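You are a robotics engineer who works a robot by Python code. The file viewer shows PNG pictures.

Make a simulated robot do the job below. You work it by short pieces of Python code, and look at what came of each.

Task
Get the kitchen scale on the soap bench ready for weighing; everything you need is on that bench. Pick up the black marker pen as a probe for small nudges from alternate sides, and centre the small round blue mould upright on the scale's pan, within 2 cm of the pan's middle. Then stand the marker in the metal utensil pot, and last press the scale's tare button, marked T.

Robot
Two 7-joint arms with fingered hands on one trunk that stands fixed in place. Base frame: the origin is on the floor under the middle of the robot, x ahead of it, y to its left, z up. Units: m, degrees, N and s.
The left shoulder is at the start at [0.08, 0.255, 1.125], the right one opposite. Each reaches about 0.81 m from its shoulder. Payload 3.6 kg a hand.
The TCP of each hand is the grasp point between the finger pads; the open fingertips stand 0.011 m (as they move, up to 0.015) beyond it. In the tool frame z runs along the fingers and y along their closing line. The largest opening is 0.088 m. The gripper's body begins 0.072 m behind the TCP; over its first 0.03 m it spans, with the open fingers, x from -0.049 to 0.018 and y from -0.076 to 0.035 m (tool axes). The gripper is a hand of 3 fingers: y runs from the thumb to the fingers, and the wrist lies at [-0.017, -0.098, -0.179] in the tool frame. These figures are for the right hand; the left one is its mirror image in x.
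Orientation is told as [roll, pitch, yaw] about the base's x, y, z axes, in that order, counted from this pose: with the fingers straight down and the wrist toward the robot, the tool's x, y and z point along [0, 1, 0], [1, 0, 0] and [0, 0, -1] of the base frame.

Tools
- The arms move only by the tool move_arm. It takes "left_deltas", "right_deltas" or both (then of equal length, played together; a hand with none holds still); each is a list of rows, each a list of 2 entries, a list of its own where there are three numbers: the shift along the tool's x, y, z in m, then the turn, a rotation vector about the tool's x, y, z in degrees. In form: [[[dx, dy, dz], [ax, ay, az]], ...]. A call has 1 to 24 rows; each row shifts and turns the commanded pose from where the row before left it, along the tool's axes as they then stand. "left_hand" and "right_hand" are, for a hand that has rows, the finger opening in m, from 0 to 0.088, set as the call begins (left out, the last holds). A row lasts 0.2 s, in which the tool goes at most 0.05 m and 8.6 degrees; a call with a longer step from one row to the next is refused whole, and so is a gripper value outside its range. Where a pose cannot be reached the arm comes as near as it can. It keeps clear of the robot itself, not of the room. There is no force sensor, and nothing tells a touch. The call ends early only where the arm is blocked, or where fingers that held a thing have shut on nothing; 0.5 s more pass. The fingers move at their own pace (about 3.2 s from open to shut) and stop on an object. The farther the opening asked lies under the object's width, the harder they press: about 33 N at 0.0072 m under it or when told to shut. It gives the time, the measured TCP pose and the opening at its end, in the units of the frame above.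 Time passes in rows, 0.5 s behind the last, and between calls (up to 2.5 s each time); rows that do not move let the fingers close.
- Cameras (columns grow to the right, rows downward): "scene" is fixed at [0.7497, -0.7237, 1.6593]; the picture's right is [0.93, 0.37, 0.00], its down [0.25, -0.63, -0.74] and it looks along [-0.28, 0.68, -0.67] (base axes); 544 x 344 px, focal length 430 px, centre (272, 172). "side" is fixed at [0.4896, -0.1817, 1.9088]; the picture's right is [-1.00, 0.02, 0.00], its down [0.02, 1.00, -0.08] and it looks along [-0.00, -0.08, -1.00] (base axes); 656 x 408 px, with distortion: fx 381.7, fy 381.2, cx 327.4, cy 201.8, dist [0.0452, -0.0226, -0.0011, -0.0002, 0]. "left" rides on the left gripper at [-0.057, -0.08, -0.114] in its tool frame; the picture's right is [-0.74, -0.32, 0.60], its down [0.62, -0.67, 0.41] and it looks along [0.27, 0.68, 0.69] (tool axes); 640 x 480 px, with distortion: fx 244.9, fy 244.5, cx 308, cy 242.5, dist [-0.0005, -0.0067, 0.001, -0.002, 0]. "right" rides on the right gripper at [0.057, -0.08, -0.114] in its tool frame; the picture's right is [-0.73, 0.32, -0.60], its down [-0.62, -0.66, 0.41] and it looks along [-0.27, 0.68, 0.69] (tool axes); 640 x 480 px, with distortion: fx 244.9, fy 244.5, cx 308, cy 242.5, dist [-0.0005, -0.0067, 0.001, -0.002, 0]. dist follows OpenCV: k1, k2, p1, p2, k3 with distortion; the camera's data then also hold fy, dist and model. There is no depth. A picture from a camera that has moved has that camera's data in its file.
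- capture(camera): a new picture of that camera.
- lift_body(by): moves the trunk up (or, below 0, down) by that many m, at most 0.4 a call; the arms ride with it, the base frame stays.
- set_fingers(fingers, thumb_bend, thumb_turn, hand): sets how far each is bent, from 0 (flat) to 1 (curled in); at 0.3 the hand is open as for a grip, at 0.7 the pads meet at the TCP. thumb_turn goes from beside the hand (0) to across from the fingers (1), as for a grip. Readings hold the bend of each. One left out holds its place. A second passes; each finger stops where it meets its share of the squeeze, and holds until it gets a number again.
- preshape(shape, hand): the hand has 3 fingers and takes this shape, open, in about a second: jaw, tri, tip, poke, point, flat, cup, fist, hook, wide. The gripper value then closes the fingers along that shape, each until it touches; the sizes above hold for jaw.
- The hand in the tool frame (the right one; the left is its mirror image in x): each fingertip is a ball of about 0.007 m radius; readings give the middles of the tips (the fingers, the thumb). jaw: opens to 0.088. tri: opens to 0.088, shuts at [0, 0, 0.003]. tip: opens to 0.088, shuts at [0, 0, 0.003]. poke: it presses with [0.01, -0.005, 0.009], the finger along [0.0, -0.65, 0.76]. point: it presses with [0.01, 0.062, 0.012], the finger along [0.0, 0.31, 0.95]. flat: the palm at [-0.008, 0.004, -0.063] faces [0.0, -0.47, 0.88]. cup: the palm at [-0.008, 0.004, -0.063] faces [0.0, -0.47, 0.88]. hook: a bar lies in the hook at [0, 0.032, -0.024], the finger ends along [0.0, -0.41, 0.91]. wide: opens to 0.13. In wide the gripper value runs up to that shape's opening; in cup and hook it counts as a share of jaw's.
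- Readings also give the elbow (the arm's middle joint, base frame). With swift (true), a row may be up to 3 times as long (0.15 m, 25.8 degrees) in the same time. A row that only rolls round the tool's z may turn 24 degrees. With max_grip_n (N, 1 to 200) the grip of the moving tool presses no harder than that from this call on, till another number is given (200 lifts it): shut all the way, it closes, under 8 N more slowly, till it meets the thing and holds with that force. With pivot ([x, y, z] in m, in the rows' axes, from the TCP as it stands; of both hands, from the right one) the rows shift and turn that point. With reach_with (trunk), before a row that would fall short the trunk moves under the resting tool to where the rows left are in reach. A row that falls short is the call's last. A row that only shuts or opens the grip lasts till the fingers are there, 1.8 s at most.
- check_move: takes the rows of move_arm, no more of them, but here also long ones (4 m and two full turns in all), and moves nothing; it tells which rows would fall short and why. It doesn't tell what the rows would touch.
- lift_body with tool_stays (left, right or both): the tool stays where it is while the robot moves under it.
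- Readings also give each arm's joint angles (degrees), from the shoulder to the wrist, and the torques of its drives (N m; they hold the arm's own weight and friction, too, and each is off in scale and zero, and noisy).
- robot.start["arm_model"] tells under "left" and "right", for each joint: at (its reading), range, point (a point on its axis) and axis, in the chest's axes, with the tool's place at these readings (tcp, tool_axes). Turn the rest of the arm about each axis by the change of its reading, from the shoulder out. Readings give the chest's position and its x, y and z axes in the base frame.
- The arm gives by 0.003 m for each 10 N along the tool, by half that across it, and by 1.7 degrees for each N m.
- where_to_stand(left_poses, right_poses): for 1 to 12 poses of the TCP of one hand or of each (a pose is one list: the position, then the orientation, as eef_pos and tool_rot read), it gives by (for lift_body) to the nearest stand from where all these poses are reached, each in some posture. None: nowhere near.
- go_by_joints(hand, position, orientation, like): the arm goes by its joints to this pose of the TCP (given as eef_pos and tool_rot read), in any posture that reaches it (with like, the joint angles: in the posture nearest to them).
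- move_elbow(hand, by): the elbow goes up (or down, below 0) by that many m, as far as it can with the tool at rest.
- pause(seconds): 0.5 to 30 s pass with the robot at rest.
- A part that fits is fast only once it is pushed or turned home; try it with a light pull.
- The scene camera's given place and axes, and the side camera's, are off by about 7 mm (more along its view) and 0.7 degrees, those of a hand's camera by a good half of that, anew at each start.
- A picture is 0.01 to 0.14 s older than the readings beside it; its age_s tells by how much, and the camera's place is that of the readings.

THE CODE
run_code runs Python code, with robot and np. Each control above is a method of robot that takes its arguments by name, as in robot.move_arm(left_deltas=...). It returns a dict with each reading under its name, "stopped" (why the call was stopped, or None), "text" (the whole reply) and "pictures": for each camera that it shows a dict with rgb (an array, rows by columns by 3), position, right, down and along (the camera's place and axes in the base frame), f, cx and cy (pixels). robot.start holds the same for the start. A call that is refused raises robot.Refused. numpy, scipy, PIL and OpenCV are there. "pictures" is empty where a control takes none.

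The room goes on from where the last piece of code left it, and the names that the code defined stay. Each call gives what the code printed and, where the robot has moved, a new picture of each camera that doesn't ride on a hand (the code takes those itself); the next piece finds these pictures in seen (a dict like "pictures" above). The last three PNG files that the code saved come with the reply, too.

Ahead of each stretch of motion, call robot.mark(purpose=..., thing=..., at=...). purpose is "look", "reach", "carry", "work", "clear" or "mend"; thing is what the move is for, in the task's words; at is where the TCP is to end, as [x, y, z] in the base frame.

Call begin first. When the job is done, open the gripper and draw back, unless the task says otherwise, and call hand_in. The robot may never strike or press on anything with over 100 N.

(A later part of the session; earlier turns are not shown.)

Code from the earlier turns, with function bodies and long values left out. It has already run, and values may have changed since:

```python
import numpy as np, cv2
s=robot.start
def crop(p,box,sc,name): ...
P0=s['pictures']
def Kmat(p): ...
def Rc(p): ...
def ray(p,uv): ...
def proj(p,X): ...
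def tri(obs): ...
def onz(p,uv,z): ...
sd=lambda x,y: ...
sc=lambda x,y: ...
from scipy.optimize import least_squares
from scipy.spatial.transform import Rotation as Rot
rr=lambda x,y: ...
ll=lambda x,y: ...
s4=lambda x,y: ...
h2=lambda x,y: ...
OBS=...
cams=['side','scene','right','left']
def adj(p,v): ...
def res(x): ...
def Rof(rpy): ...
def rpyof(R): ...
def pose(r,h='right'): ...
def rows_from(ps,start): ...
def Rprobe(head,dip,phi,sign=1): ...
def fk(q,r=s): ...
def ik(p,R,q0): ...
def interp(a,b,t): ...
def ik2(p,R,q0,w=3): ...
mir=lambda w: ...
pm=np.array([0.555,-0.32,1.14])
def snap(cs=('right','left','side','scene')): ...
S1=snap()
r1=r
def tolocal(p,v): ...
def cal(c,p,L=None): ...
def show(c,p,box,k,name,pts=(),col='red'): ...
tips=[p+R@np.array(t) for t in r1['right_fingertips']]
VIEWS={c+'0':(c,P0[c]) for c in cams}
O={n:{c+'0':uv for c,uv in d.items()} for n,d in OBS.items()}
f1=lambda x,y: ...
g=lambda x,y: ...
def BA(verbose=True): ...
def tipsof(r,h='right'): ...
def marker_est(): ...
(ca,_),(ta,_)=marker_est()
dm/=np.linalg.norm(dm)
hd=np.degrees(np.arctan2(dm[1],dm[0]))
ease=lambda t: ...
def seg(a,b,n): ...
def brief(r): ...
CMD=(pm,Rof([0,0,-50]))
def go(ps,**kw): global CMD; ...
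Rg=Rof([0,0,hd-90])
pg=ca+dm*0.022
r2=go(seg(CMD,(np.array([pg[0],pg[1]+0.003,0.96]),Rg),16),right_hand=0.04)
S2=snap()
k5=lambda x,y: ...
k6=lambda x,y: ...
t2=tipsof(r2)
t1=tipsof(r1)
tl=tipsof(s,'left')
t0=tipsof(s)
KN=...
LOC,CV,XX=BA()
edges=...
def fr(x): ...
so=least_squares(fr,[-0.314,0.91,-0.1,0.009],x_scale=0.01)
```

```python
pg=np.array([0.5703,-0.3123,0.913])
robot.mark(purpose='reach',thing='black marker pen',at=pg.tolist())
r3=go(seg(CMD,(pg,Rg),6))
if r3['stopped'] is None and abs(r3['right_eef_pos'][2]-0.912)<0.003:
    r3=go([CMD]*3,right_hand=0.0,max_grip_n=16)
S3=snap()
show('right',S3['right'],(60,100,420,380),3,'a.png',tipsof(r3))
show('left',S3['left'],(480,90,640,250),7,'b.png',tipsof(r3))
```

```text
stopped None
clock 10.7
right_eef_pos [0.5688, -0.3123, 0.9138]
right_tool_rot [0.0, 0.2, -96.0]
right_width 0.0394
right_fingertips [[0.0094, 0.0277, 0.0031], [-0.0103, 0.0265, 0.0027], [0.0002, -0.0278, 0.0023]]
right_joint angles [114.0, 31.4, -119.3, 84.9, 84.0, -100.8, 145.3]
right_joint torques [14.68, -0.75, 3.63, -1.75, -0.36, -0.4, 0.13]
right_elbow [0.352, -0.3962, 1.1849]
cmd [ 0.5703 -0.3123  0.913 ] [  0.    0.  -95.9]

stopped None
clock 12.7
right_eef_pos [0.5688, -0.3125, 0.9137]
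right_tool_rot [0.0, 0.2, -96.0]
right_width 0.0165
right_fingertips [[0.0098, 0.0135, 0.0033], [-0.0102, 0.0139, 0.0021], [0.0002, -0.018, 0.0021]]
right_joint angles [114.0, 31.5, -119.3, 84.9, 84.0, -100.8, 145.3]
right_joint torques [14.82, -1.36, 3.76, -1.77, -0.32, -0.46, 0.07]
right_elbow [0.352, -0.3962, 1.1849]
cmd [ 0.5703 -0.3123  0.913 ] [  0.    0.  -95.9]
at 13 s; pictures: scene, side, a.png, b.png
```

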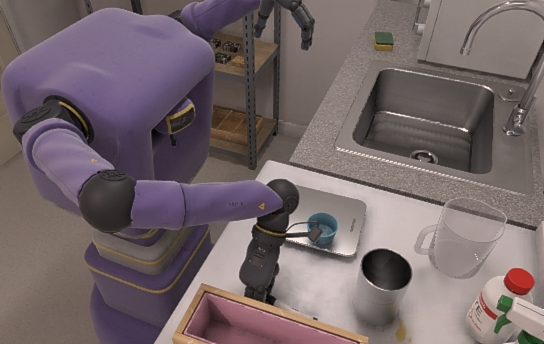

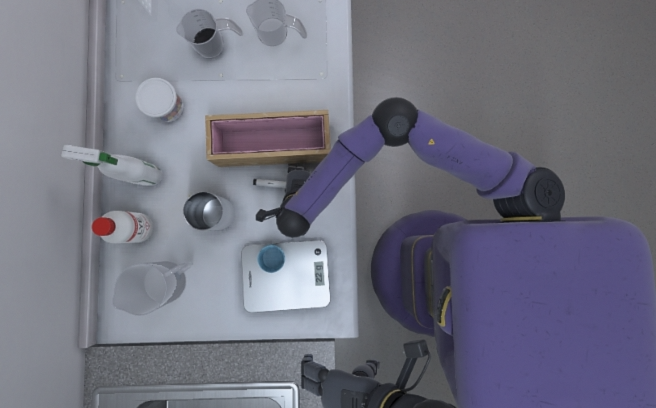

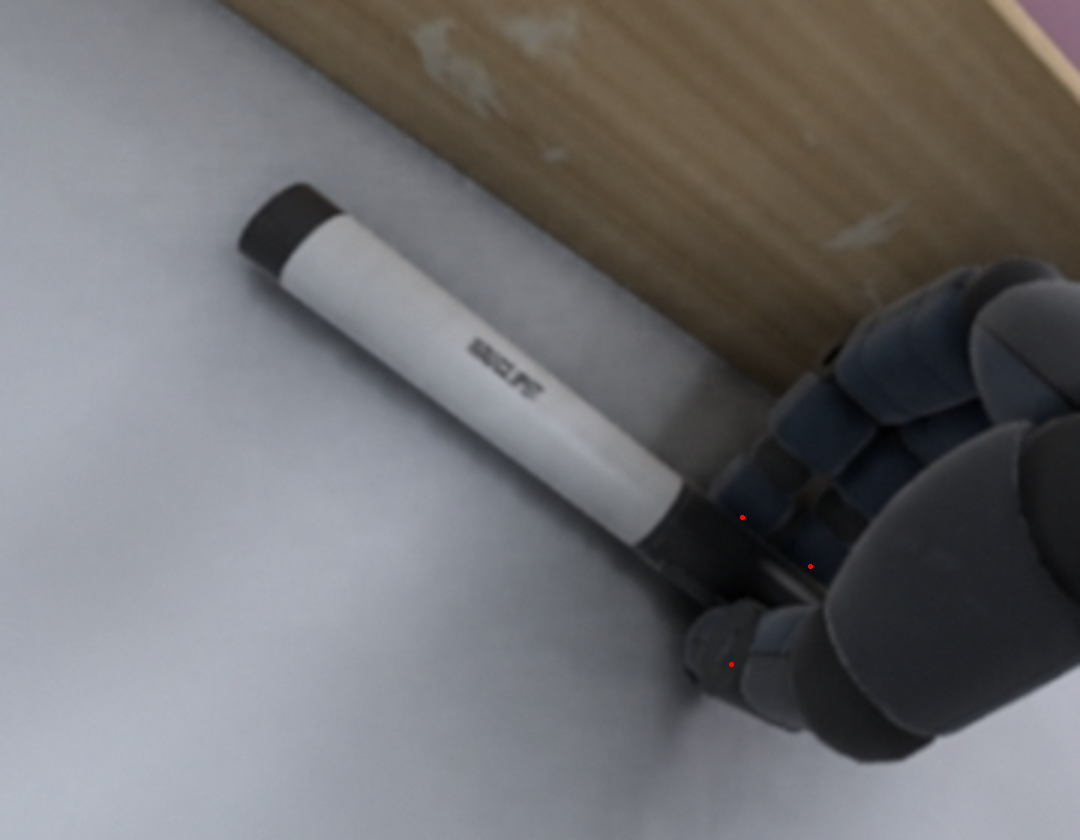

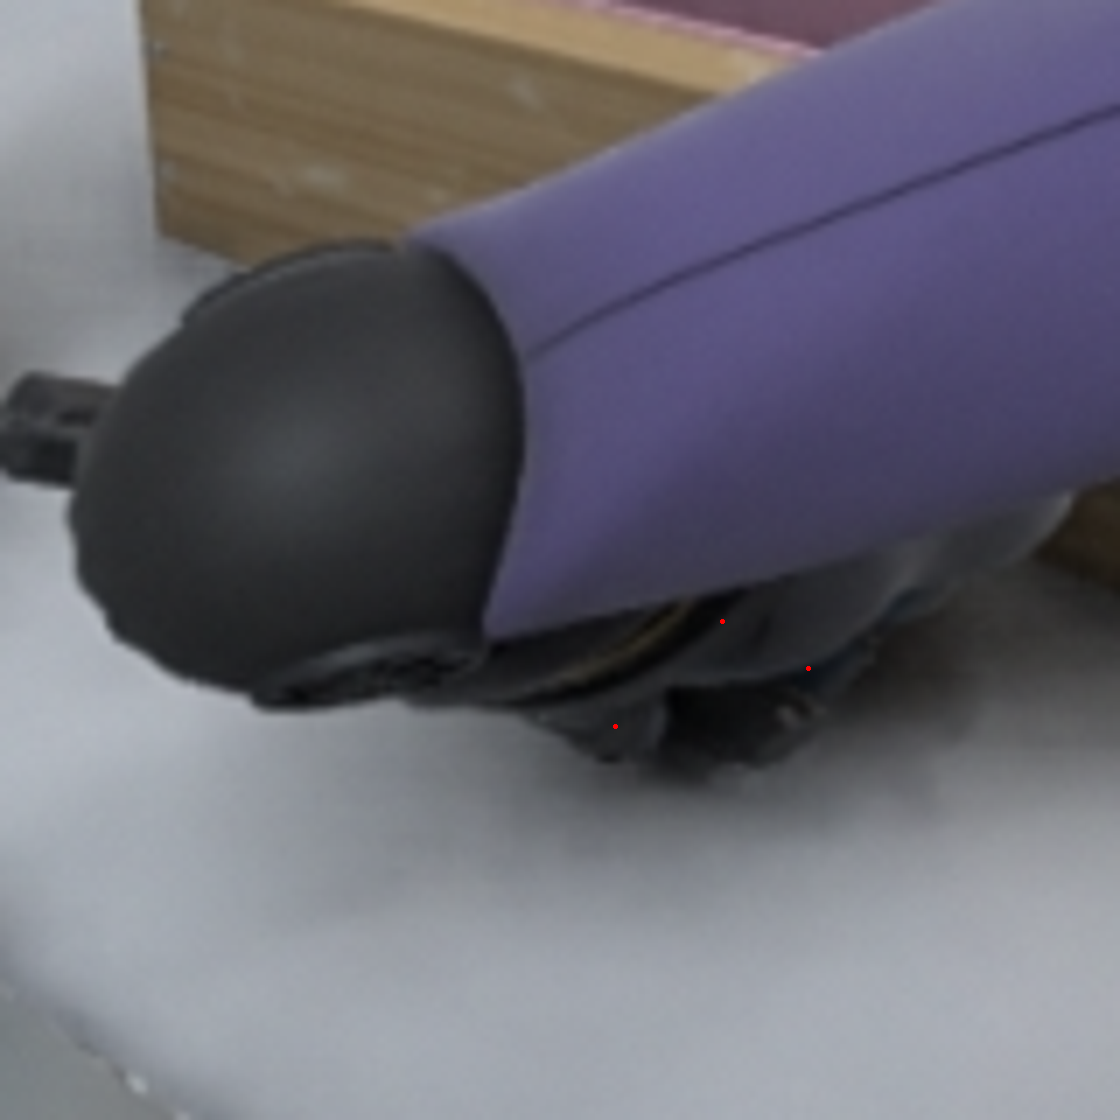

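```python
zp=0.9212
E=[]
for pts,c,f in [([(450,717),(700,705),(785,760),(801,990),(740,1039),(420,1062),(368,1000),(357,780)],'side0',sd),([(470,838),(660,975),(660,1066),(400,1234),(300,1218),(95,968),(110,885),(270,756)],'left0',ll),([(680,322),(490,487),(380,498),(110,332),(120,253),(400,105),(500,110),(690,252)],'right0',rr)]:
    E.append(np.array([onz(CV[c],f(*q),zp) for q in pts])[:,:2])
E=np.array(E)
def fp(x):
    u=np.array([np.cos(x[2]),np.sin(x[2])]);v=np.array([-u[1],u[0]]);D=E-x[:2]
    return np.r_[(D[:,0:2]@v+x[4]).ravel(),(D[:,2:4]@u+x[3]).ravel(),(D[:,4:6]@v-x[4]).ravel(),(D[:,6:8]@u-x[3]).ravel()]
so=least_squares(fp,[0.6,-0.08,0.05,0.11,0.085]);PAN=so.x;print('pan',PAN.round(4))
M=XX['mould'][:2].copy();POT=XX['pot'].copy()
TIP=np.array([0.113,-0.001,0.0045])
def spheres():
    S=[(np.array([x,TIP[1]*x/0.113,TIP[2]]),0.009) for x in np.linspace(-0.02,TIP[0],8)]
    S+=[(np.array(c),r) for c,r in [((0.01,0.014,0.003),.009),((-0.01,0.014,0.003),.009),((0,-0.018,0.002),.009),((0.01,0.036,-0.035),.013),((-0.01,0.036,-0.035),.013),((0,-0.03,-0.025),.013),((0,-0.028,-0.06),.018),((0,0.012,-0.075),.022),((-0.028,0.005,-0.075),.021),((-0.015,-0.025,-0.095),.035),((-0.017,-0.055,-0.125),.04),((-0.017,-0.098,-0.179),.045),((0.061,-0.089,-0.123),.024)]]
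    return S
def clear(p,R):
    out={}
    for c,rad in spheres():
        w=p+R@c
        def cyl(cx,rr_,top):
            a=np.linalg.norm(w[:2]-cx)-rr_;b=w[2]-top;return (np.hypot(max(a,0),max(b,0)) if max(a,b)>0 else max(a,b))-rad
        q=np.array([max(0.48-w[0],w[0]-0.778),w[1]-(-0.377+0.041*(w[0]-0.48)),w[2]-1.003])
        dd=dict(pot=cyl(POT[:2],0.045,1.025),mould=cyl(M,0.034,0.952),box=np.linalg.norm(np.maximum(q,0))-rad,bench=w[2]-(0.922 if w[1]>-0.18 else 0.9)-rad)
        for k,v in dd.items(): out[k]=min(out.get(k,9),round(float(v),3))
    return out
def bez(P,t):
    P=[np.array(x,float) for x in P]
    while len(P)>1: P=[a+(b-a)*t for a,b in zip(P,P[1:])]
    return P[0]
uv_=lambda a:np.array([np.cos(np.radians(a)),np.sin(np.radians(a))])
RN=Rprobe(133,52,12)
tip0=np.r_[M-0.05*uv_(85),zp+0.032];pN=tip0-RN@TIP
print(pN,rpyof(RN),np.degrees(Rot.from_matrix(Rg.T@RN).magnitude()))
lift=(pg+[0,0.008,0.05],Rg)
def trap(t,a=0.2):
    v=1/(1-a);return v*t*t/(2*a) if t<a else (1-v*(1-t)**2/(2*a) if t>1-a else v*(t-a/2))
carry=[]
for t in np.linspace(0,1,25)[1:]:
    p=bez([pg,pg+[0,0.0,0.13],pN+[-0.06,-0.02,0.06],pN],trap(t,0.15))
    carry.append((p,interp((pg,Rg),(pN,RN),trap(np.clip((t-2.5/24)/(1-2.5/24),0,1),0.17))[1]))
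for (p,R),row in zip(carry,rows_from(carry,CMD)): print(p.round(3),(p+R@TIP).round(3),np.linalg.norm(row[1]).round(1),clear(p,R))
print(robot.check_move(right_deltas=rows_from(carry,CMD))['text'])
```

```text
pan [ 0.5966 -0.0815  0.0493  0.1086  0.0841]
[ 0.66938539 -0.22411375  1.04508315] [-52.61247948  -7.35422114  52.50859676] 148.53352318832066
[ 0.57  -0.312  0.916] [ 0.683 -0.323  0.911] 0.0 {'pot': 0.067, 'mould': 0.088, 'box': 0.011, 'bench': 0.002}
[ 0.57  -0.312  0.923] [ 0.683 -0.323  0.919] 0.0 {'pot': 0.067, 'mould': 0.094, 'box': 0.011, 'bench': 0.01}
[ 0.571 -0.312  0.936] [ 0.683 -0.322  0.932] 0.3 {'pot': 0.066, 'mould': 0.103, 'box': 0.012, 'bench': 0.023}
[ 0.572 -0.31   0.953] [ 0.684 -0.316  0.948] 2.3 {'pot': 0.062, 'mould': 0.113, 'box': 0.014, 'bench': 0.039}
[ 0.573 -0.308  0.969] [ 0.686 -0.306  0.963] 4.6 {'pot': 0.055, 'mould': 0.119, 'box': 0.018, 'bench': 0.054}
[ 0.575 -0.305  0.984] [ 0.687 -0.292  0.976] 6.8 {'pot': 0.046, 'mould': 0.121, 'box': 0.028, 'bench': 0.067}
[ 0.578 -0.301  0.998] [ 0.687 -0.274  0.987] 8.3 {'pot': 0.039, 'mould': 0.12, 'box': 0.042, 'bench': 0.078}
[ 0.581 -0.297  1.011] [ 0.685 -0.257  0.996] 8.3 {'pot': 0.036, 'mould': 0.108, 'box': 0.051, 'bench': 0.087}
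[ 0.584 -0.292  1.023] [ 0.683 -0.24   1.003] 8.3 {'pot': 0.037, 'mould': 0.097, 'box': 0.058, 'bench': 0.094}
[ 0.588 -0.287  1.033] [ 0.679 -0.224  1.008] 8.3 {'pot': 0.043, 'mould': 0.086, 'box': 0.067, 'bench': 0.099}
[ 0.592 -0.281  1.042] [ 0.674 -0.21   1.012] 8.3 {'pot': 0.051, 'mould': 0.076, 'box': 0.077, 'bench': 0.103}
[ 0.597 -0.276  1.05 ] [ 0.669 -0.196  1.013] 8.3 {'pot': 0.061, 'mould': 0.068, 'box': 0.085, 'bench': 0.104}
[ 0.603 -0.27   1.057] [ 0.663 -0.185  1.013] 8.3 {'pot': 0.071, 'mould': 0.061, 'box': 0.093, 'bench': 0.104}
[ 0.608 -0.264  1.062] [ 0.657 -0.175  1.012] 8.3 {'pot': 0.082, 'mould': 0.055, 'box': 0.101, 'bench': 0.081}
[ 0.614 -0.258  1.065] [ 0.65  -0.167  1.009] 8.3 {'pot': 0.088, 'mould': 0.049, 'box': 0.108, 'bench': 0.078}
[ 0.621 -0.252  1.067] [ 0.644 -0.161  1.004] 8.3 {'pot': 0.091, 'mould': 0.044, 'box': 0.114, 'bench': 0.073}
[ 0.628 -0.247  1.068] [ 0.638 -0.158  0.999] 8.3 {'pot': 0.086, 'mould': 0.038, 'box': 0.119, 'bench': 0.068}
[ 0.635 -0.242  1.067] [ 0.633 -0.157  0.992] 8.3 {'pot': 0.08, 'mould': 0.031, 'box': 0.124, 'bench': 0.061}
[ 0.643 -0.237  1.065] [ 0.629 -0.158  0.984] 8.3 {'pot': 0.074, 'mould': 0.023, 'box': 0.128, 'bench': 0.053}
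[ 0.651 -0.232  1.06 ] [ 0.626 -0.161  0.976] 8.3 {'pot': 0.067, 'mould': 0.015, 'box': 0.128, 'bench': 0.045}
[ 0.659 -0.228  1.055] [ 0.624 -0.167  0.966] 7.8 {'pot': 0.059, 'mould': 0.007, 'box': 0.128, 'bench': 0.035}
[ 0.665 -0.226  1.05 ] [ 0.624 -0.171  0.959] 5.7 {'pot': 0.052, 'mould': 0.005, 'box': 0.128, 'bench': 0.028}
[ 0.668 -0.225  1.046] [ 0.624 -0.175  0.955] 3.4 {'pot': 0.048, 'mould': 0.006, 'box': 0.127, 'bench': 0.024}
[ 0.669 -0.224  1.045] [ 0.624 -0.176  0.953] 1.1 {'pot': 0.047, 'mould': 0.007, 'box': 0.127, 'bench': 0.022}
every row is in reach
right fingertips at the last pose, as now bent (base frame): [[0.675, -0.21, 1.037], [0.684, -0.219, 1.053], [0.66, -0.238, 1.042]]
at 13 s; pictures: scene, side
```

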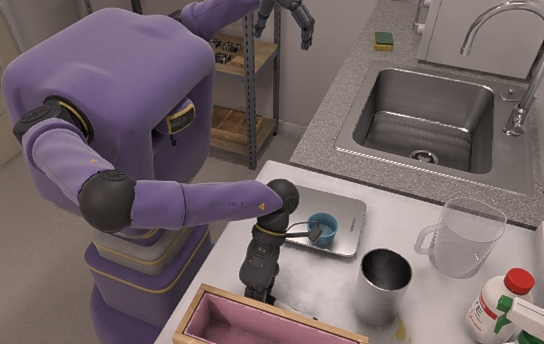

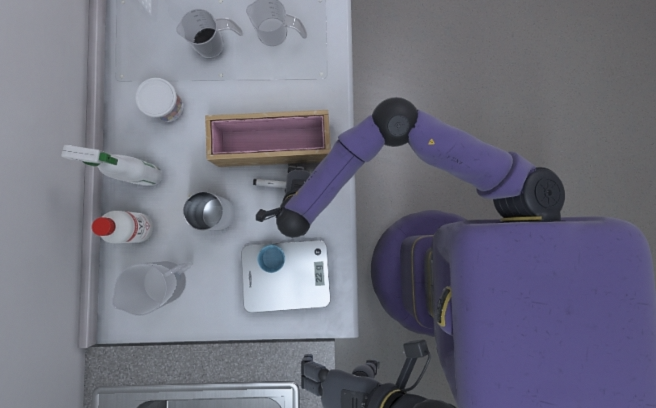

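```python
tip0=np.r_[M-0.064*uv_(85),zp+0.04];pN=tip0-RN@TIP
carry=[]
for t in np.linspace(0,1,25)[1:]:
    p=bez([pg,pg+[0,0.004,0.13],pN+[-0.06,-0.02,0.055],pN],trap(t,0.15))
    carry.append((p,interp((pg,Rg),(pN,RN),trap(np.clip((t-2.5/24)/(1-2.5/24),0,1),0.17))[1]))
cl=[clear(*w) for w in carry];print({k:min(c[k] for c in cl) for k in cl[0]})
robot.mark(purpose='carry',thing='black marker pen, to the side of the blue mould',at=pN.tolist())
r4=go(carry)
S4=snap()
tipw=lambda r:pose(r)[0]+pose(r)[1]@TIP
circ=lambda c,rad,z,n=24:[np.r_[c[:2]+rad*uv_(a),z] for a in np.arange(n)*360/n]
ov=lambda r:[tipw(r),XX['T'],np.r_[PAN[:2],zp]]+circ(M,0.0335,0.9512)
show('right',S4['right'],(0,0,640,480),2,'a.png',ov(r4)+tipsof(r4)+circ(POT,0.044,1.0247))
show('left',S4['left'],(370,120,580,340),5,'b.png',ov(r4))
show('scene',S4['scene'],(250,170,420,330),6,'c.png',ov(r4))
```

```text
{'pot': 0.036, 'mould': 0.021, 'box': 0.011, 'bench': 0.002}
stopped None
clock 18.0
right_eef_pos [0.6676, -0.239, 1.0521]
right_tool_rot [-52.6, -7.5, 52.8]
right_width 0.015
right_fingertips [[0.0105, 0.0132, 0.0024], [-0.0102, 0.0139, 0.0021], [0.0002, -0.018, 0.0021]]
right_joint angles [130.4, 43.1, -125.2, 105.0, 35.8, -40.7, 29.7]
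right_joint torques [12.9, -2.55, 4.49, -2.15, -0.52, 0.1, 0.03]
right_elbow [0.2971, -0.4516, 1.2372]
cmd [ 0.6682 -0.2381  1.0531] [-52.6  -7.4  52.5]
at 18 s; pictures: scene, side, a.png, b.png, c.png
```

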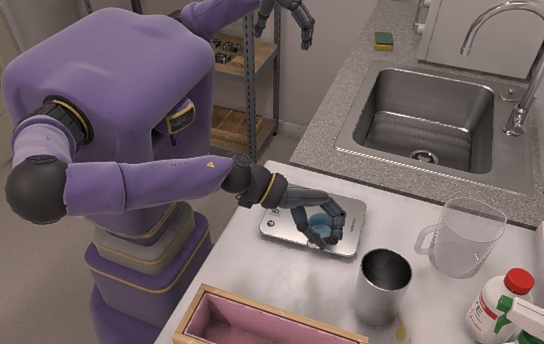

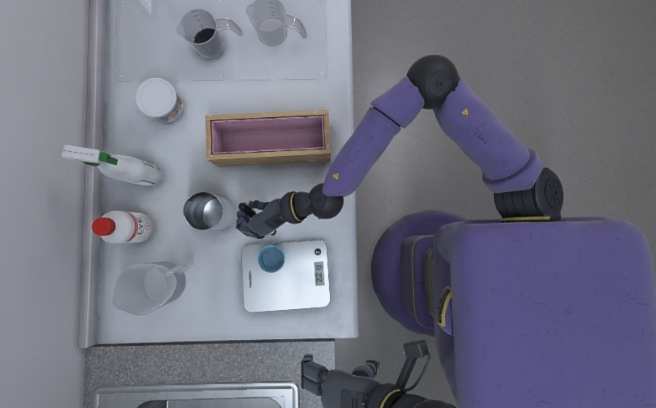

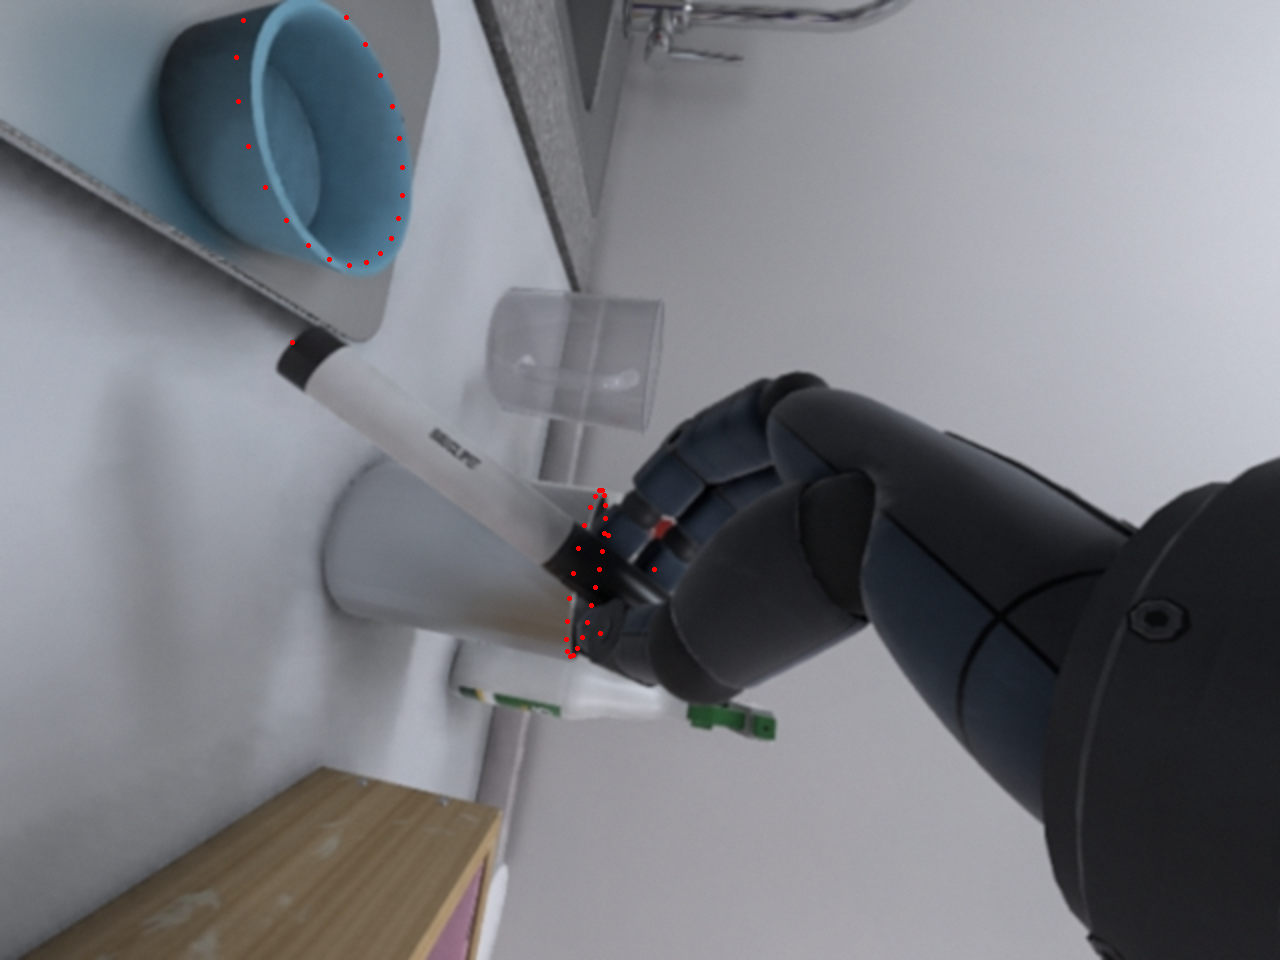

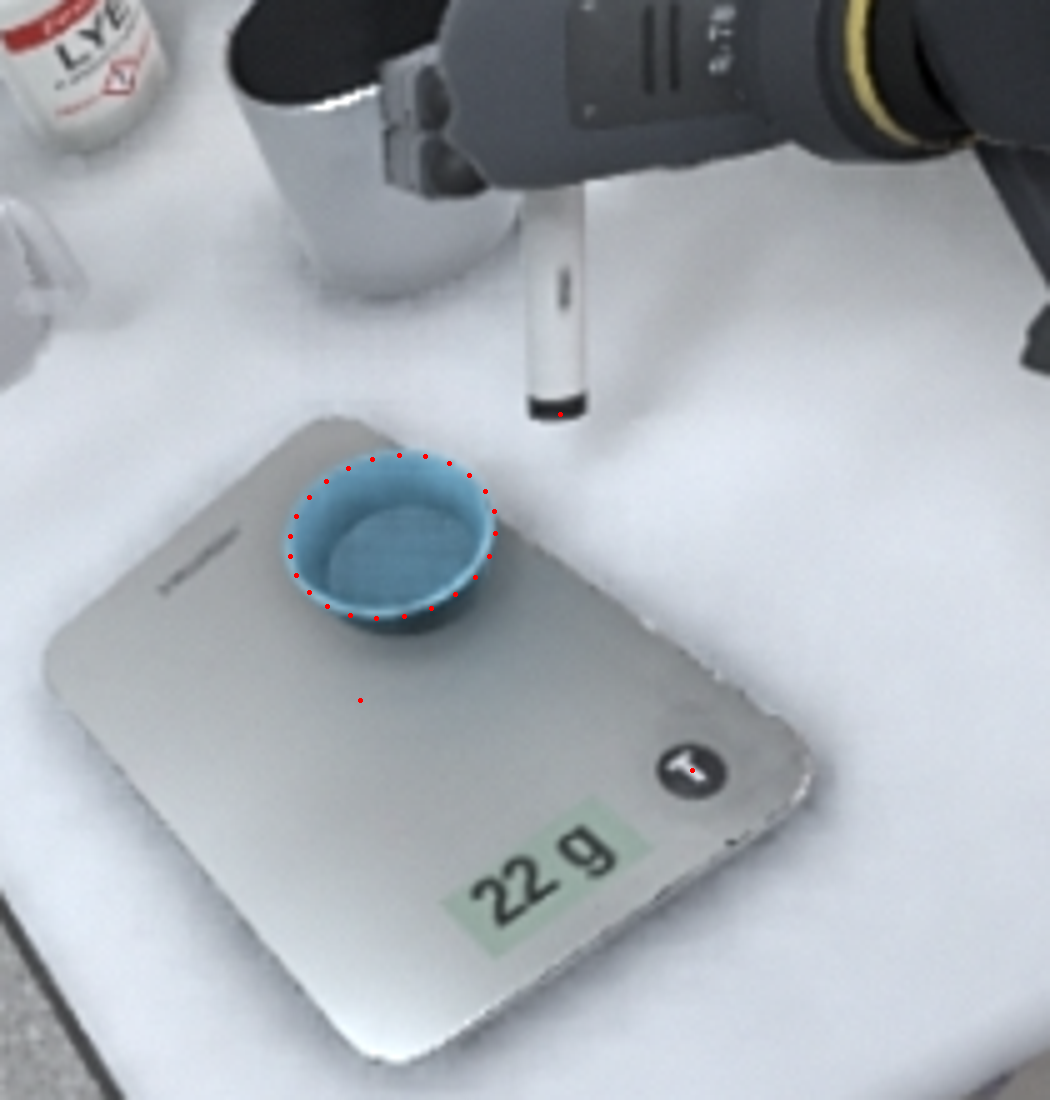

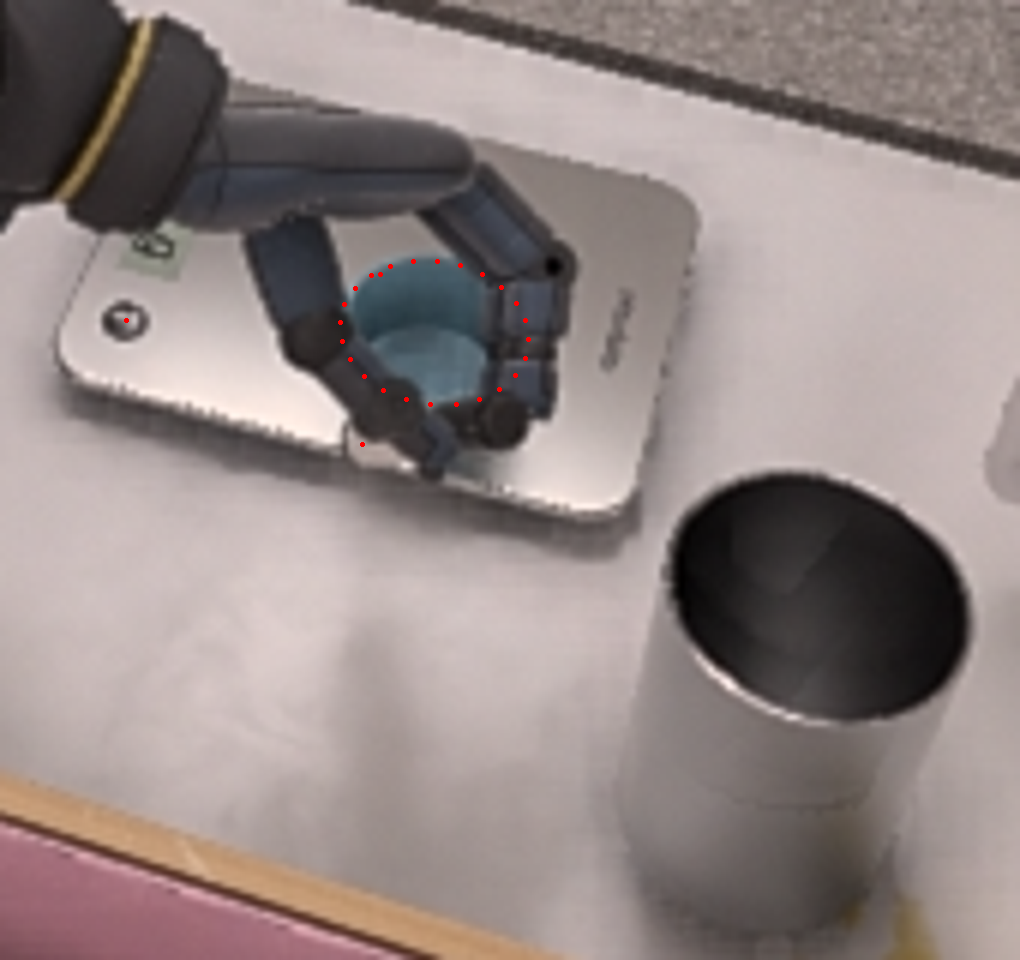

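```python
VIEWS['right4']=('right',S4['right'])
O['boxA']['right4']=h2(503,810);O['boxAlow']['right4']=h2(323,767);O['spot3']['right4']=h2(0,0) if False else None
del O['spot3']['right4']
LOC,CV,XX=BA()
l5=lambda x,y:(370+x/5-0.5,120+y/5-0.5)
cR=CV['right4'];cL=cal('left',S4['left'])
tp,e=tri([(cR,h2(296,347)),(cL,l5(558,414))]);p,R=pose(r4);print('tip',tp,e,R.T@(tp-p))
def fitcirc(obs,x0,fix=None):
    def f(x):
        return [(np.linalg.norm((lambda o,v:o+v*(x[2]-o[2])/v[2])(*ray(c,uv))[:2]-x[:2])-x[3])*1000 for c,uv in obs]+([] if fix is None else [(x[i]-x0[i])*1e4 for i in fix])
    so=least_squares(f,x0,x_scale=0.01);return so.x.round(4),np.abs(so.fun).max().round(1)
ob=[(cR,h2(*q)) for q in [(251,90),(257,40),(262,165),(290,228),(325,265),(365,275),(400,247),(412,185),(398,110),(362,38)]]+[(cL,l5(*q)) for q in [(285,545),(400,449),(498,525),(380,620),(310,490),(470,470),(455,595),(310,597)]]+[(CV['side0'],sd(*q)) for q in [(440,792),(573,792),(506,722),(506,862)]]+[(CV['scene0'],sc(*q)) for q in [(435,322),(593,328),(512,262),(515,387)]]
mo,e=fitcirc(ob,[0.629,-0.126,0.953,0.034]);print('rim',mo,e)
ob=[(cR,h2(*q)) for q in [(160,95),(165,60),(168,145),(190,192),(215,224)]]
for z in (0.919,0.921,0.923): 
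    print('base',fitcirc(ob,[mo[0],mo[1],z,0.027],fix=[0,1,2]))
    u=uv_(np.degrees(PAN[2]));v=np.array([-u[1],u[0]])
    print('  pan edge',[round(float((onz(cR,h2(*q),z)[:2]-PAN[:2])@v),4) for q in [(10,123),(150,209),(280,292)]],[round(float((onz(cR,h2(*q),z)[:2]-PAN[:2])@u),4) for q in [(432,100),(386,300)]])
show('right',S4['right'],(0,0,240,210),5,'a.png',circ(mo,mo[3],mo[2])+circ(mo,0.027,0.921)+[tp]+[np.r_[PAN[:2]-v*PAN[4]+u*k,0.921] for k in np.arange(-0.05,0.1,0.01)])
```

```text
cost 24.837654674882835
side [-0.7 -2.1  9.3] [ 0.18  0.02 -0.1 ]
scene [-0.2  0.8  0.7] [-0.28  0.3   0.01]
right [-3.5 -2.4 -6.6] [ 0.24 -0.06  0.1 ]
left [ 2.3 -2.3 -6.3] [0.17 0.21 0.12]
right0 [-0.3  0.2 -0. ] [ 0.03  0.03 -0.03]
right1 [ 0.3 -0.5 -0.1] [-0.08  0.05  0.04]
right2 [0.  0.6 0.2] [ 0.01 -0.04 -0.  ]
right4 [ 0.   0.4 -0.2] [0.04 0.03 0.05]
T [ 0.5161 -0.1396  0.9227] [0.8 0.7 1.7] 0.3
mould [ 0.6289 -0.1264  0.9518] [0.9 0.8 1.6] 0.4
pot [ 0.774  -0.2428  1.0252] [1.7 1.4 2.3] 1.0
logo [ 0.6874 -0.0746  0.9219] [1.1 0.9 1.9] 0.2
disp [ 0.5127 -0.0855  0.9221] [0.9 0.8 1.9] 0.2
boxA [ 0.7726 -0.3653  1.0026] [0.9 0.8 0.9] 0.4
boxB [ 0.4806 -0.377   1.003 ] [0.8 0.8 1.5] 0.6
boxC [ 0.4846 -0.4816  1.0024] [0.8 0.9 1. ] 0.4
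boxD [ 0.7774 -0.4715  1.0023] [1.5 1.5 1.8] 0.3
boxAlow [ 0.7732 -0.3658  0.9027] [1.4 1.  1.5] 0.4
boxBlow [ 0.4816 -0.3759  0.9035] [0.8 1.  2.4] 0.4
mlabel [ 0.6364 -0.3185  0.9184] [0.6 0.8 1.5] 0.3
corner [0.4203 0.075  0.9055] [1.6 2.6 5.8] 1.0
lye [ 0.9768 -0.2096  1.0644] [2.1 1.7 2.4] 0.8
spot1 [ 0.6663 -0.3696  0.9436] [0.7 1.3 1.5] 0.5
spot2 [ 0.5931 -0.3724  0.9556] [0.6 0.9 1.1] 0.1
spot3 [ 0.6717 -0.3689  0.9904] [0.7 1.1 1.1] 0.1
scene1 [ 0.2 -0.8]
scene1 [ 0.1 -0.4]
right2 [-0.2  0.7]
right2 [-0.9  1.7]
right1 [-0.8 -1. ]
right1 [ 0.2 -0.6]
left0 [ 1.2 -0.2]
left0 [ 0.7 -1.6]
left2 [ 0.8 -0. ]
scene0 [ 0.1 -0.1]
scene0 [-0.   0.2]
scene0 [-1.4  0.1]
tip [ 0.6231 -0.1906  0.9608] [0.0, 0.0] [ 0.11241947 -0.0003693   0.00449727]
rim [ 0.6297 -0.1268  0.9537  0.034 ] 1.7
base (array([ 0.6297, -0.1268,  0.919 ,  0.0254]), np.float64(2.1))
  pan edge [-0.0817, -0.0813, -0.0818] [0.1132, 0.1112]
base (array([ 0.6297, -0.1268,  0.921 ,  0.0269]), np.float64(1.7))
  pan edge [-0.0826, -0.0823, -0.0827] [0.1104, 0.1084]
base (array([ 0.6297, -0.1268,  0.923 ,  0.0284]), np.float64(1.4))
  pan edge [-0.0834, -0.0831, -0.0835] [0.1075, 0.1055]
at 18 s; pictures: a.png
```

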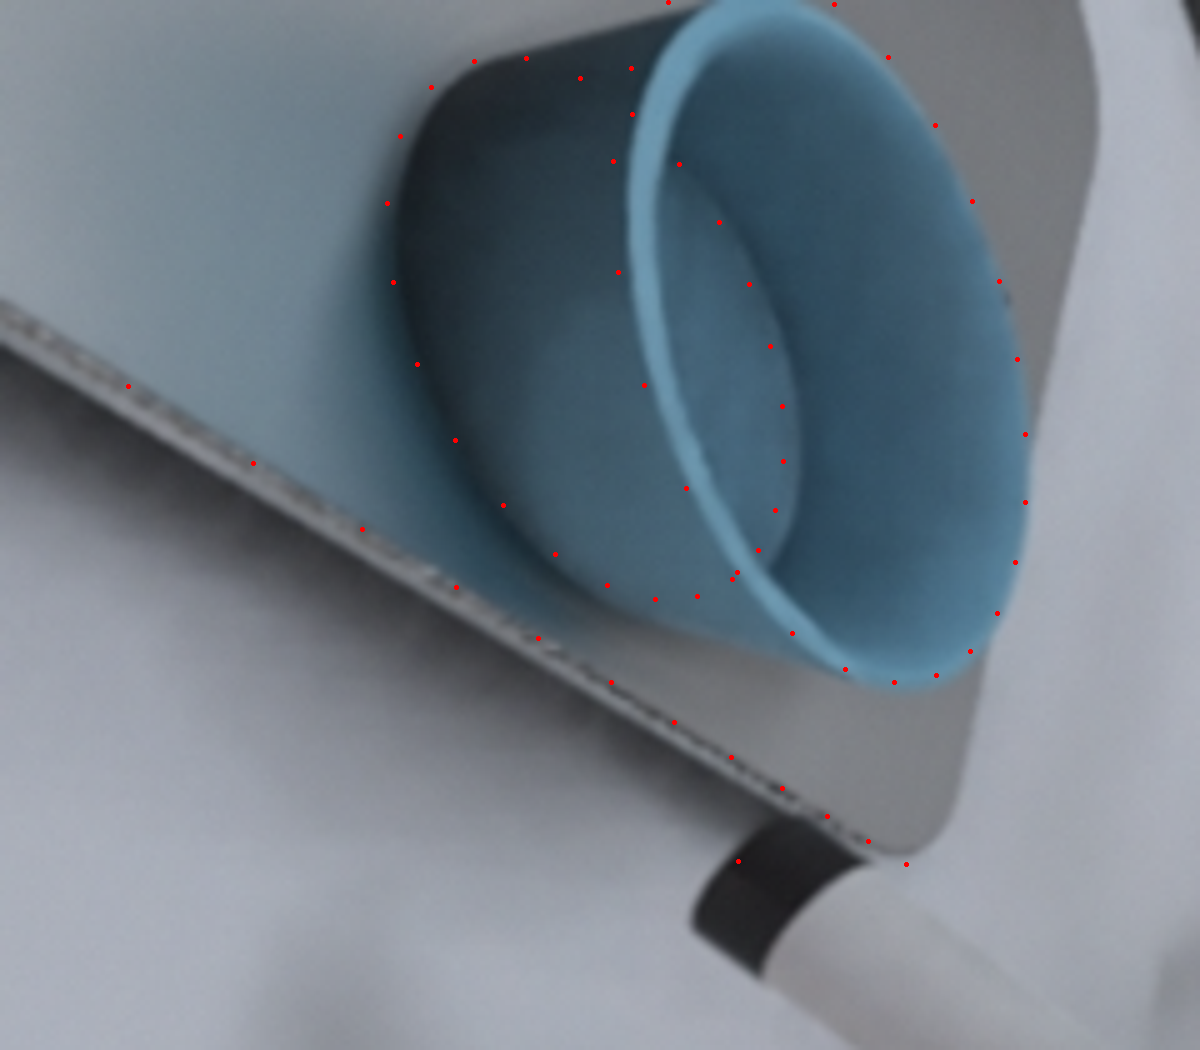

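```python
TIP=np.array([0.1125,-0.0004,0.0045]);zp=0.922;ZT=0.9345;RC=0.038
M=np.array([0.6293,-0.1266]);GOAL=PAN[:2]+[0.002,0]
tp_=lambda xy,z=ZT:(np.r_[xy,z]-RN@TIP,RN)
def along(P,n,prof=ease):
    P=np.array(P);L=np.r_[0,np.cumsum(np.linalg.norm(np.diff(P,axis=0),axis=1))]
    return [np.array([np.interp(prof(t)*L[-1],L,P[:,k]) for k in range(3)]) for t in np.linspace(0,1,n+1)[1:]]
def mould_from(c,p):
    hsv=cv2.cvtColor(np.asarray(p['rgb']).astype('uint8'),cv2.COLOR_RGB2HSV)
    m=((hsv[...,0]>88)&(hsv[...,0]<110)&(hsv[...,1]>75)).astype('uint8')
    n,lab,st,cen=cv2.connectedComponentsWithStats(m);cc=cal(c,p);g=proj(cc,np.r_[M,0.95])[0]
    k=max(range(1,n),key=lambda i:st[i,4]*(np.linalg.norm(cen[i]-g)<40))
    return onz(cc,cen[k],0.951)[:2],st[k,4]
print([mould_from(c,S4[c]) for c in('left','side')])
t0_=CMD[0]+RN@TIP;u=uv_(85)
a=np.r_[M-0.046*u,ZT];b=np.r_[M-(RC-0.0155)*u,ZT]
P=[bez([t0_,np.r_[M-0.06*u,ZT],a],t) for t in np.linspace(0,1,20)]+[b]
ps=[tp_(x[:2],x[2]) for x in along(P,11)]
cl=[clear(*w) for w in ps];print({k:min(c[k] for c in cl) for k in cl[0]})
robot.mark(purpose='work',thing='small round blue mould, nudged with the marker from the right side',at=ps[-1][0].tolist())
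r5=go(ps);S5=snap()
print([mould_from(c,S5[c]) for c in('left','side')])
def look(S,r):
    pts=[tipw(r),np.r_[PAN[:2],zp]]+circ(M,0.034,0.9537)
    show('right',S['right'],(0,0,400,360),3,'a.png',pts);show('left',S['left'],(370,120,580,340),5,'b.png',pts)
look(S5,r5)
```

```text
[(array([ 0.6266, -0.1261]), np.int32(1113)), (array([ 0.63  , -0.1268]), np.int32(584))]
{'pot': 0.04, 'mould': -0.021, 'box': 0.115, 'bench': 0.004}
stopped None
clock 20.3
right_eef_pos [0.6712, -0.1985, 1.0258]
right_tool_rot [-52.5, -7.4, 52.9]
right_width 0.015
right_fingertips [[0.0105, 0.0132, 0.0024], [-0.01, 0.0129, 0.003], [0.0002, -0.018, 0.0021]]
right_joint angles [124.0, 37.7, -121.5, 103.8, 31.0, -45.7, 34.7]
right_joint torques [13.59, -1.98, 4.65, -2.41, -0.44, -0.09, 0.06]
right_elbow [0.3228, -0.4248, 1.2225]
cmd [ 0.6718 -0.1975  1.0259] [-52.6  -7.4  52.5]

[(array([ 0.6283, -0.1142]), np.int32(1113)), (array([ 0.6315, -0.1131]), np.int32(565))]
at 20 s; pictures: scene, side, a.png, b.png
```

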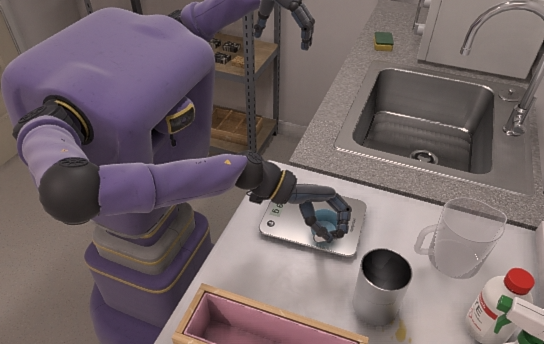

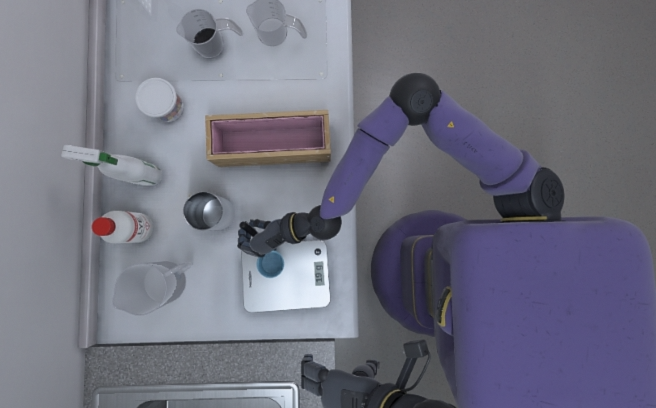

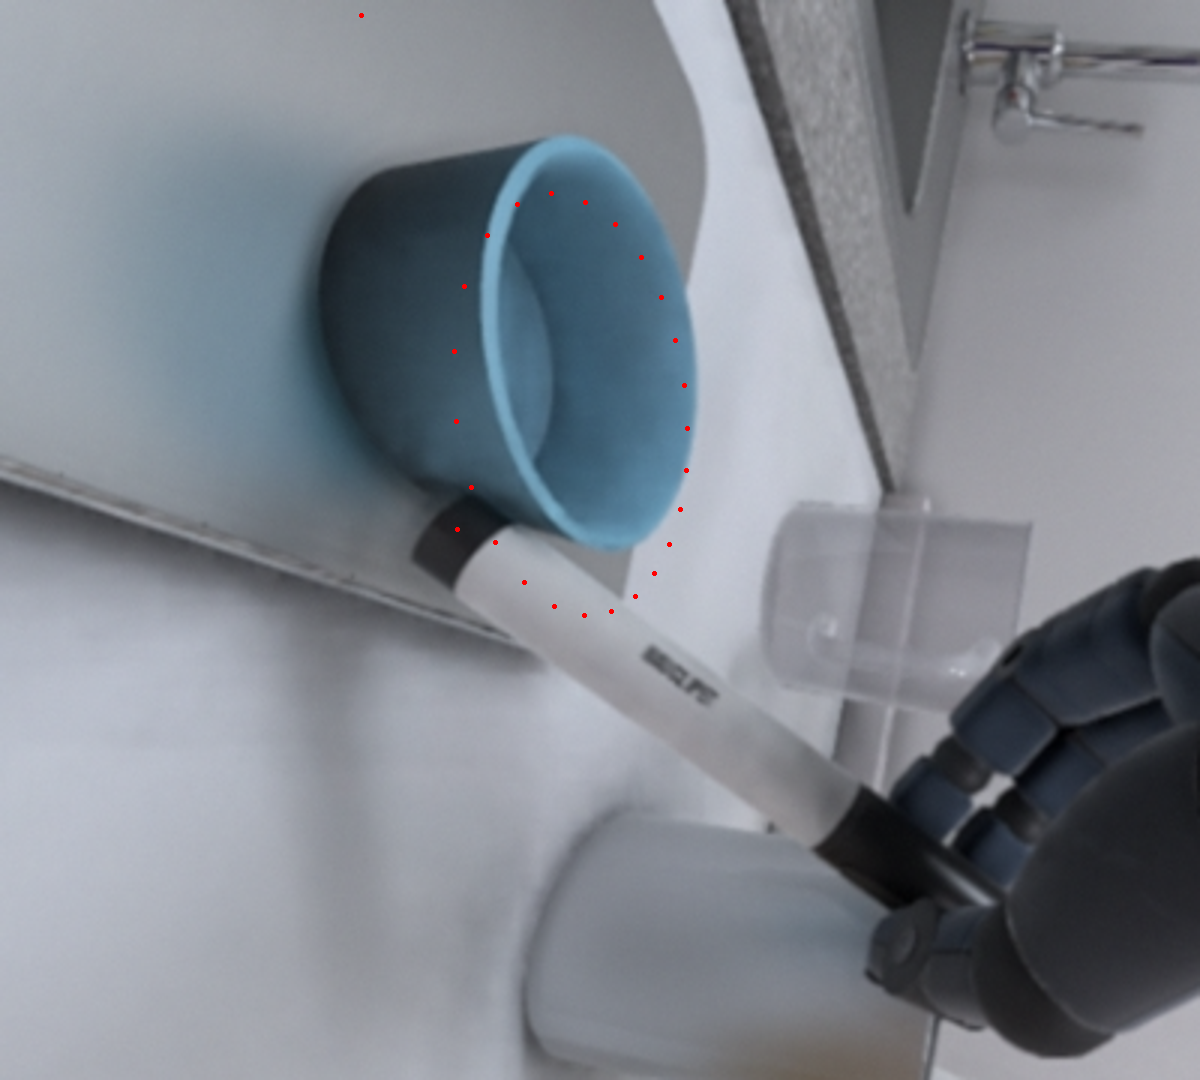

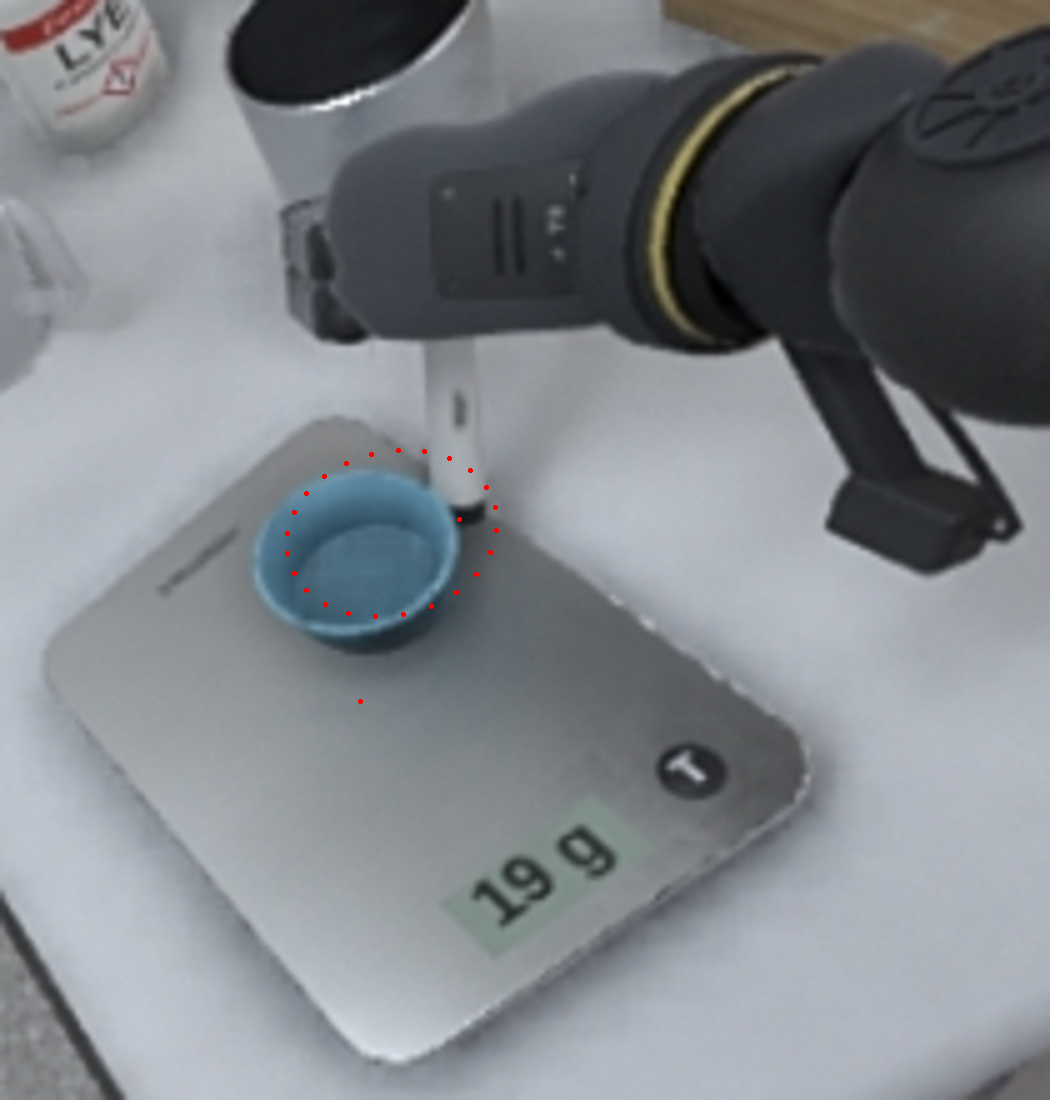

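```python
OFF=np.array([0.0027,-0.0005])
M=mould_from('left',S5['left'])[0]+OFF;print(M,GOAL-M,np.linalg.norm(tipw(r5)[:2]-M))
RC=0.036
def nudge(head,dist,side):
    t=CMD[0]+RN@TIP;a0=np.degrees(np.arctan2(*(t[:2]-M)[::-1]));a1=head-180
    w=lambda a,rad,dz=0:np.r_[M+rad*uv_(a),ZT+dz]
    sg=np.sign(a1-a0);RO=0.053
    P=[bez([t,w(a0,RO),w(a0+sg*22,RO,0.002)],k) for k in np.linspace(0,1,10)]
    P+=[w(a,RO,0.002) for a in np.linspace(a0+sg*22,a1-sg*22,10)[1:-1]]
    P+=[bez([w(a1-sg*22,RO,0.002),w(a1,RO+0.002),w(a1,0.043)],k) for k in np.linspace(0,1,10)]
    pts=along(P,9,lambda t:0.85*ease(t)+0.15*t*t)+along([w(a1,0.043),w(a1,RC-dist)],6,lambda t:np.sin(t*np.pi/2))
    ps=[tp_(x[:2],x[2]) for x in pts]
    cl=[clear(*w) for w in ps];mn={k:min(c[k] for c in cl) for k in cl[0]};print(mn);assert mn['pot']>0.012
    robot.mark(purpose='work',thing='small round blue mould, nudged with the marker from the %s side'%side,at=ps[-1][0].tolist())
    return go(ps)
r6=nudge(182,0.017,'far');S6=snap()
print([mould_from(c,S6[c]) for c in('left',)]);look(S6,r6)
```

```text
[ 0.631  -0.1147] [-0.03239441  0.0332438 ] 0.035814427310731825
{'pot': 0.012, 'mould': -0.024, 'box': 0.132, 'bench': 0.004}
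Traceback (most recent call last):
  File "code20", line 17, in <module>
    r6=nudge(182,0.017,'far');S6=snap()
  File "code20", line 14, in nudge
    cl=[clear(*w) for w in ps];mn={k:min(c[k] for c in cl) for k in cl[0]};print(mn);assert mn['pot']>0.012
                                                                                            ^^^^^^^^^^^^^^^
AssertionError
at 20 s; pictures: none, as the robot has not moved
```

```python
def nudge(head,dist,side,Rnew=None):
    global RN
    t=CMD[0]+RN@TIP;a0=np.degrees(np.arctan2(*(t[:2]-M)[::-1]));a1=head-180
    w=lambda a,rad,dz=0:np.r_[M+rad*uv_(a),ZT+dz]
    sg=np.sign(a1-a0);RO=0.051
    P=[bez([t,w(a0,RO),w(a0+sg*22,RO,0.002)],k) for k in np.linspace(0,1,10)]
    P+=[w(a,RO,0.002) for a in np.linspace(a0+sg*22,a1-sg*22,10)[1:-1]]
    P+=[bez([w(a1-sg*22,RO,0.002),w(a1,RO+0.002),w(a1,0.043)],k) for k in np.linspace(0,1,10)]
    pts=along(P,9,lambda t:0.85*ease(t)+0.15*t*t)+along([w(a1,0.043),w(a1,RC-dist)],6,lambda t:np.sin(t*np.pi/2))
    Rn=RN if Rnew is None else Rnew;ps=[]
    for i,x in enumerate(pts):
        R=interp((t,RN),(t,Rn),ease(min(1,(i+1)/5)))[1];ps.append((x-R@TIP,R))
    cl=[clear(*w) for w in ps];mn={k:min(c[k] for c in cl) for k in cl[0]};print(mn);assert mn['pot']>0.018
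    RN=Rn
    robot.mark(purpose='work',thing='small round blue mould, nudged with the marker from the %s side'%side,at=ps[-1][0].tolist())
    return go(ps)
r6=nudge(182,0.0165,'far',Rprobe(133,60,12));S6=snap()
print([mould_from(c,S6[c]) for c in('left',)]);look(S6,r6)
```

```text
{'pot': 0.031, 'mould': -0.023, 'box': 0.141, 'bench': 0.004}
stopped None
clock 23.6
right_eef_pos [0.686, -0.1524, 1.0332]
right_tool_rot [-60.4, -6.2, 53.5]
right_width 0.015
right_fingertips [[0.0105, 0.0132, 0.0024], [-0.0095, 0.0138, 0.0038], [0.0002, -0.018, 0.0021]]
right_joint angles [122.3, 28.2, -120.9, 100.0, 26.2, -52.8, 36.8]
right_joint torques [14.03, -0.61, 4.32, -2.31, -0.58, -0.26, 0.11]
right_elbow [0.3509, -0.3799, 1.2274]
cmd [ 0.6858 -0.1527  1.0342] [-60.5  -6.   53.4]

[(array([ 0.6104, -0.1138]), np.int32(1174))]
at 24 s; pictures: scene, side, a.png, b.png
```

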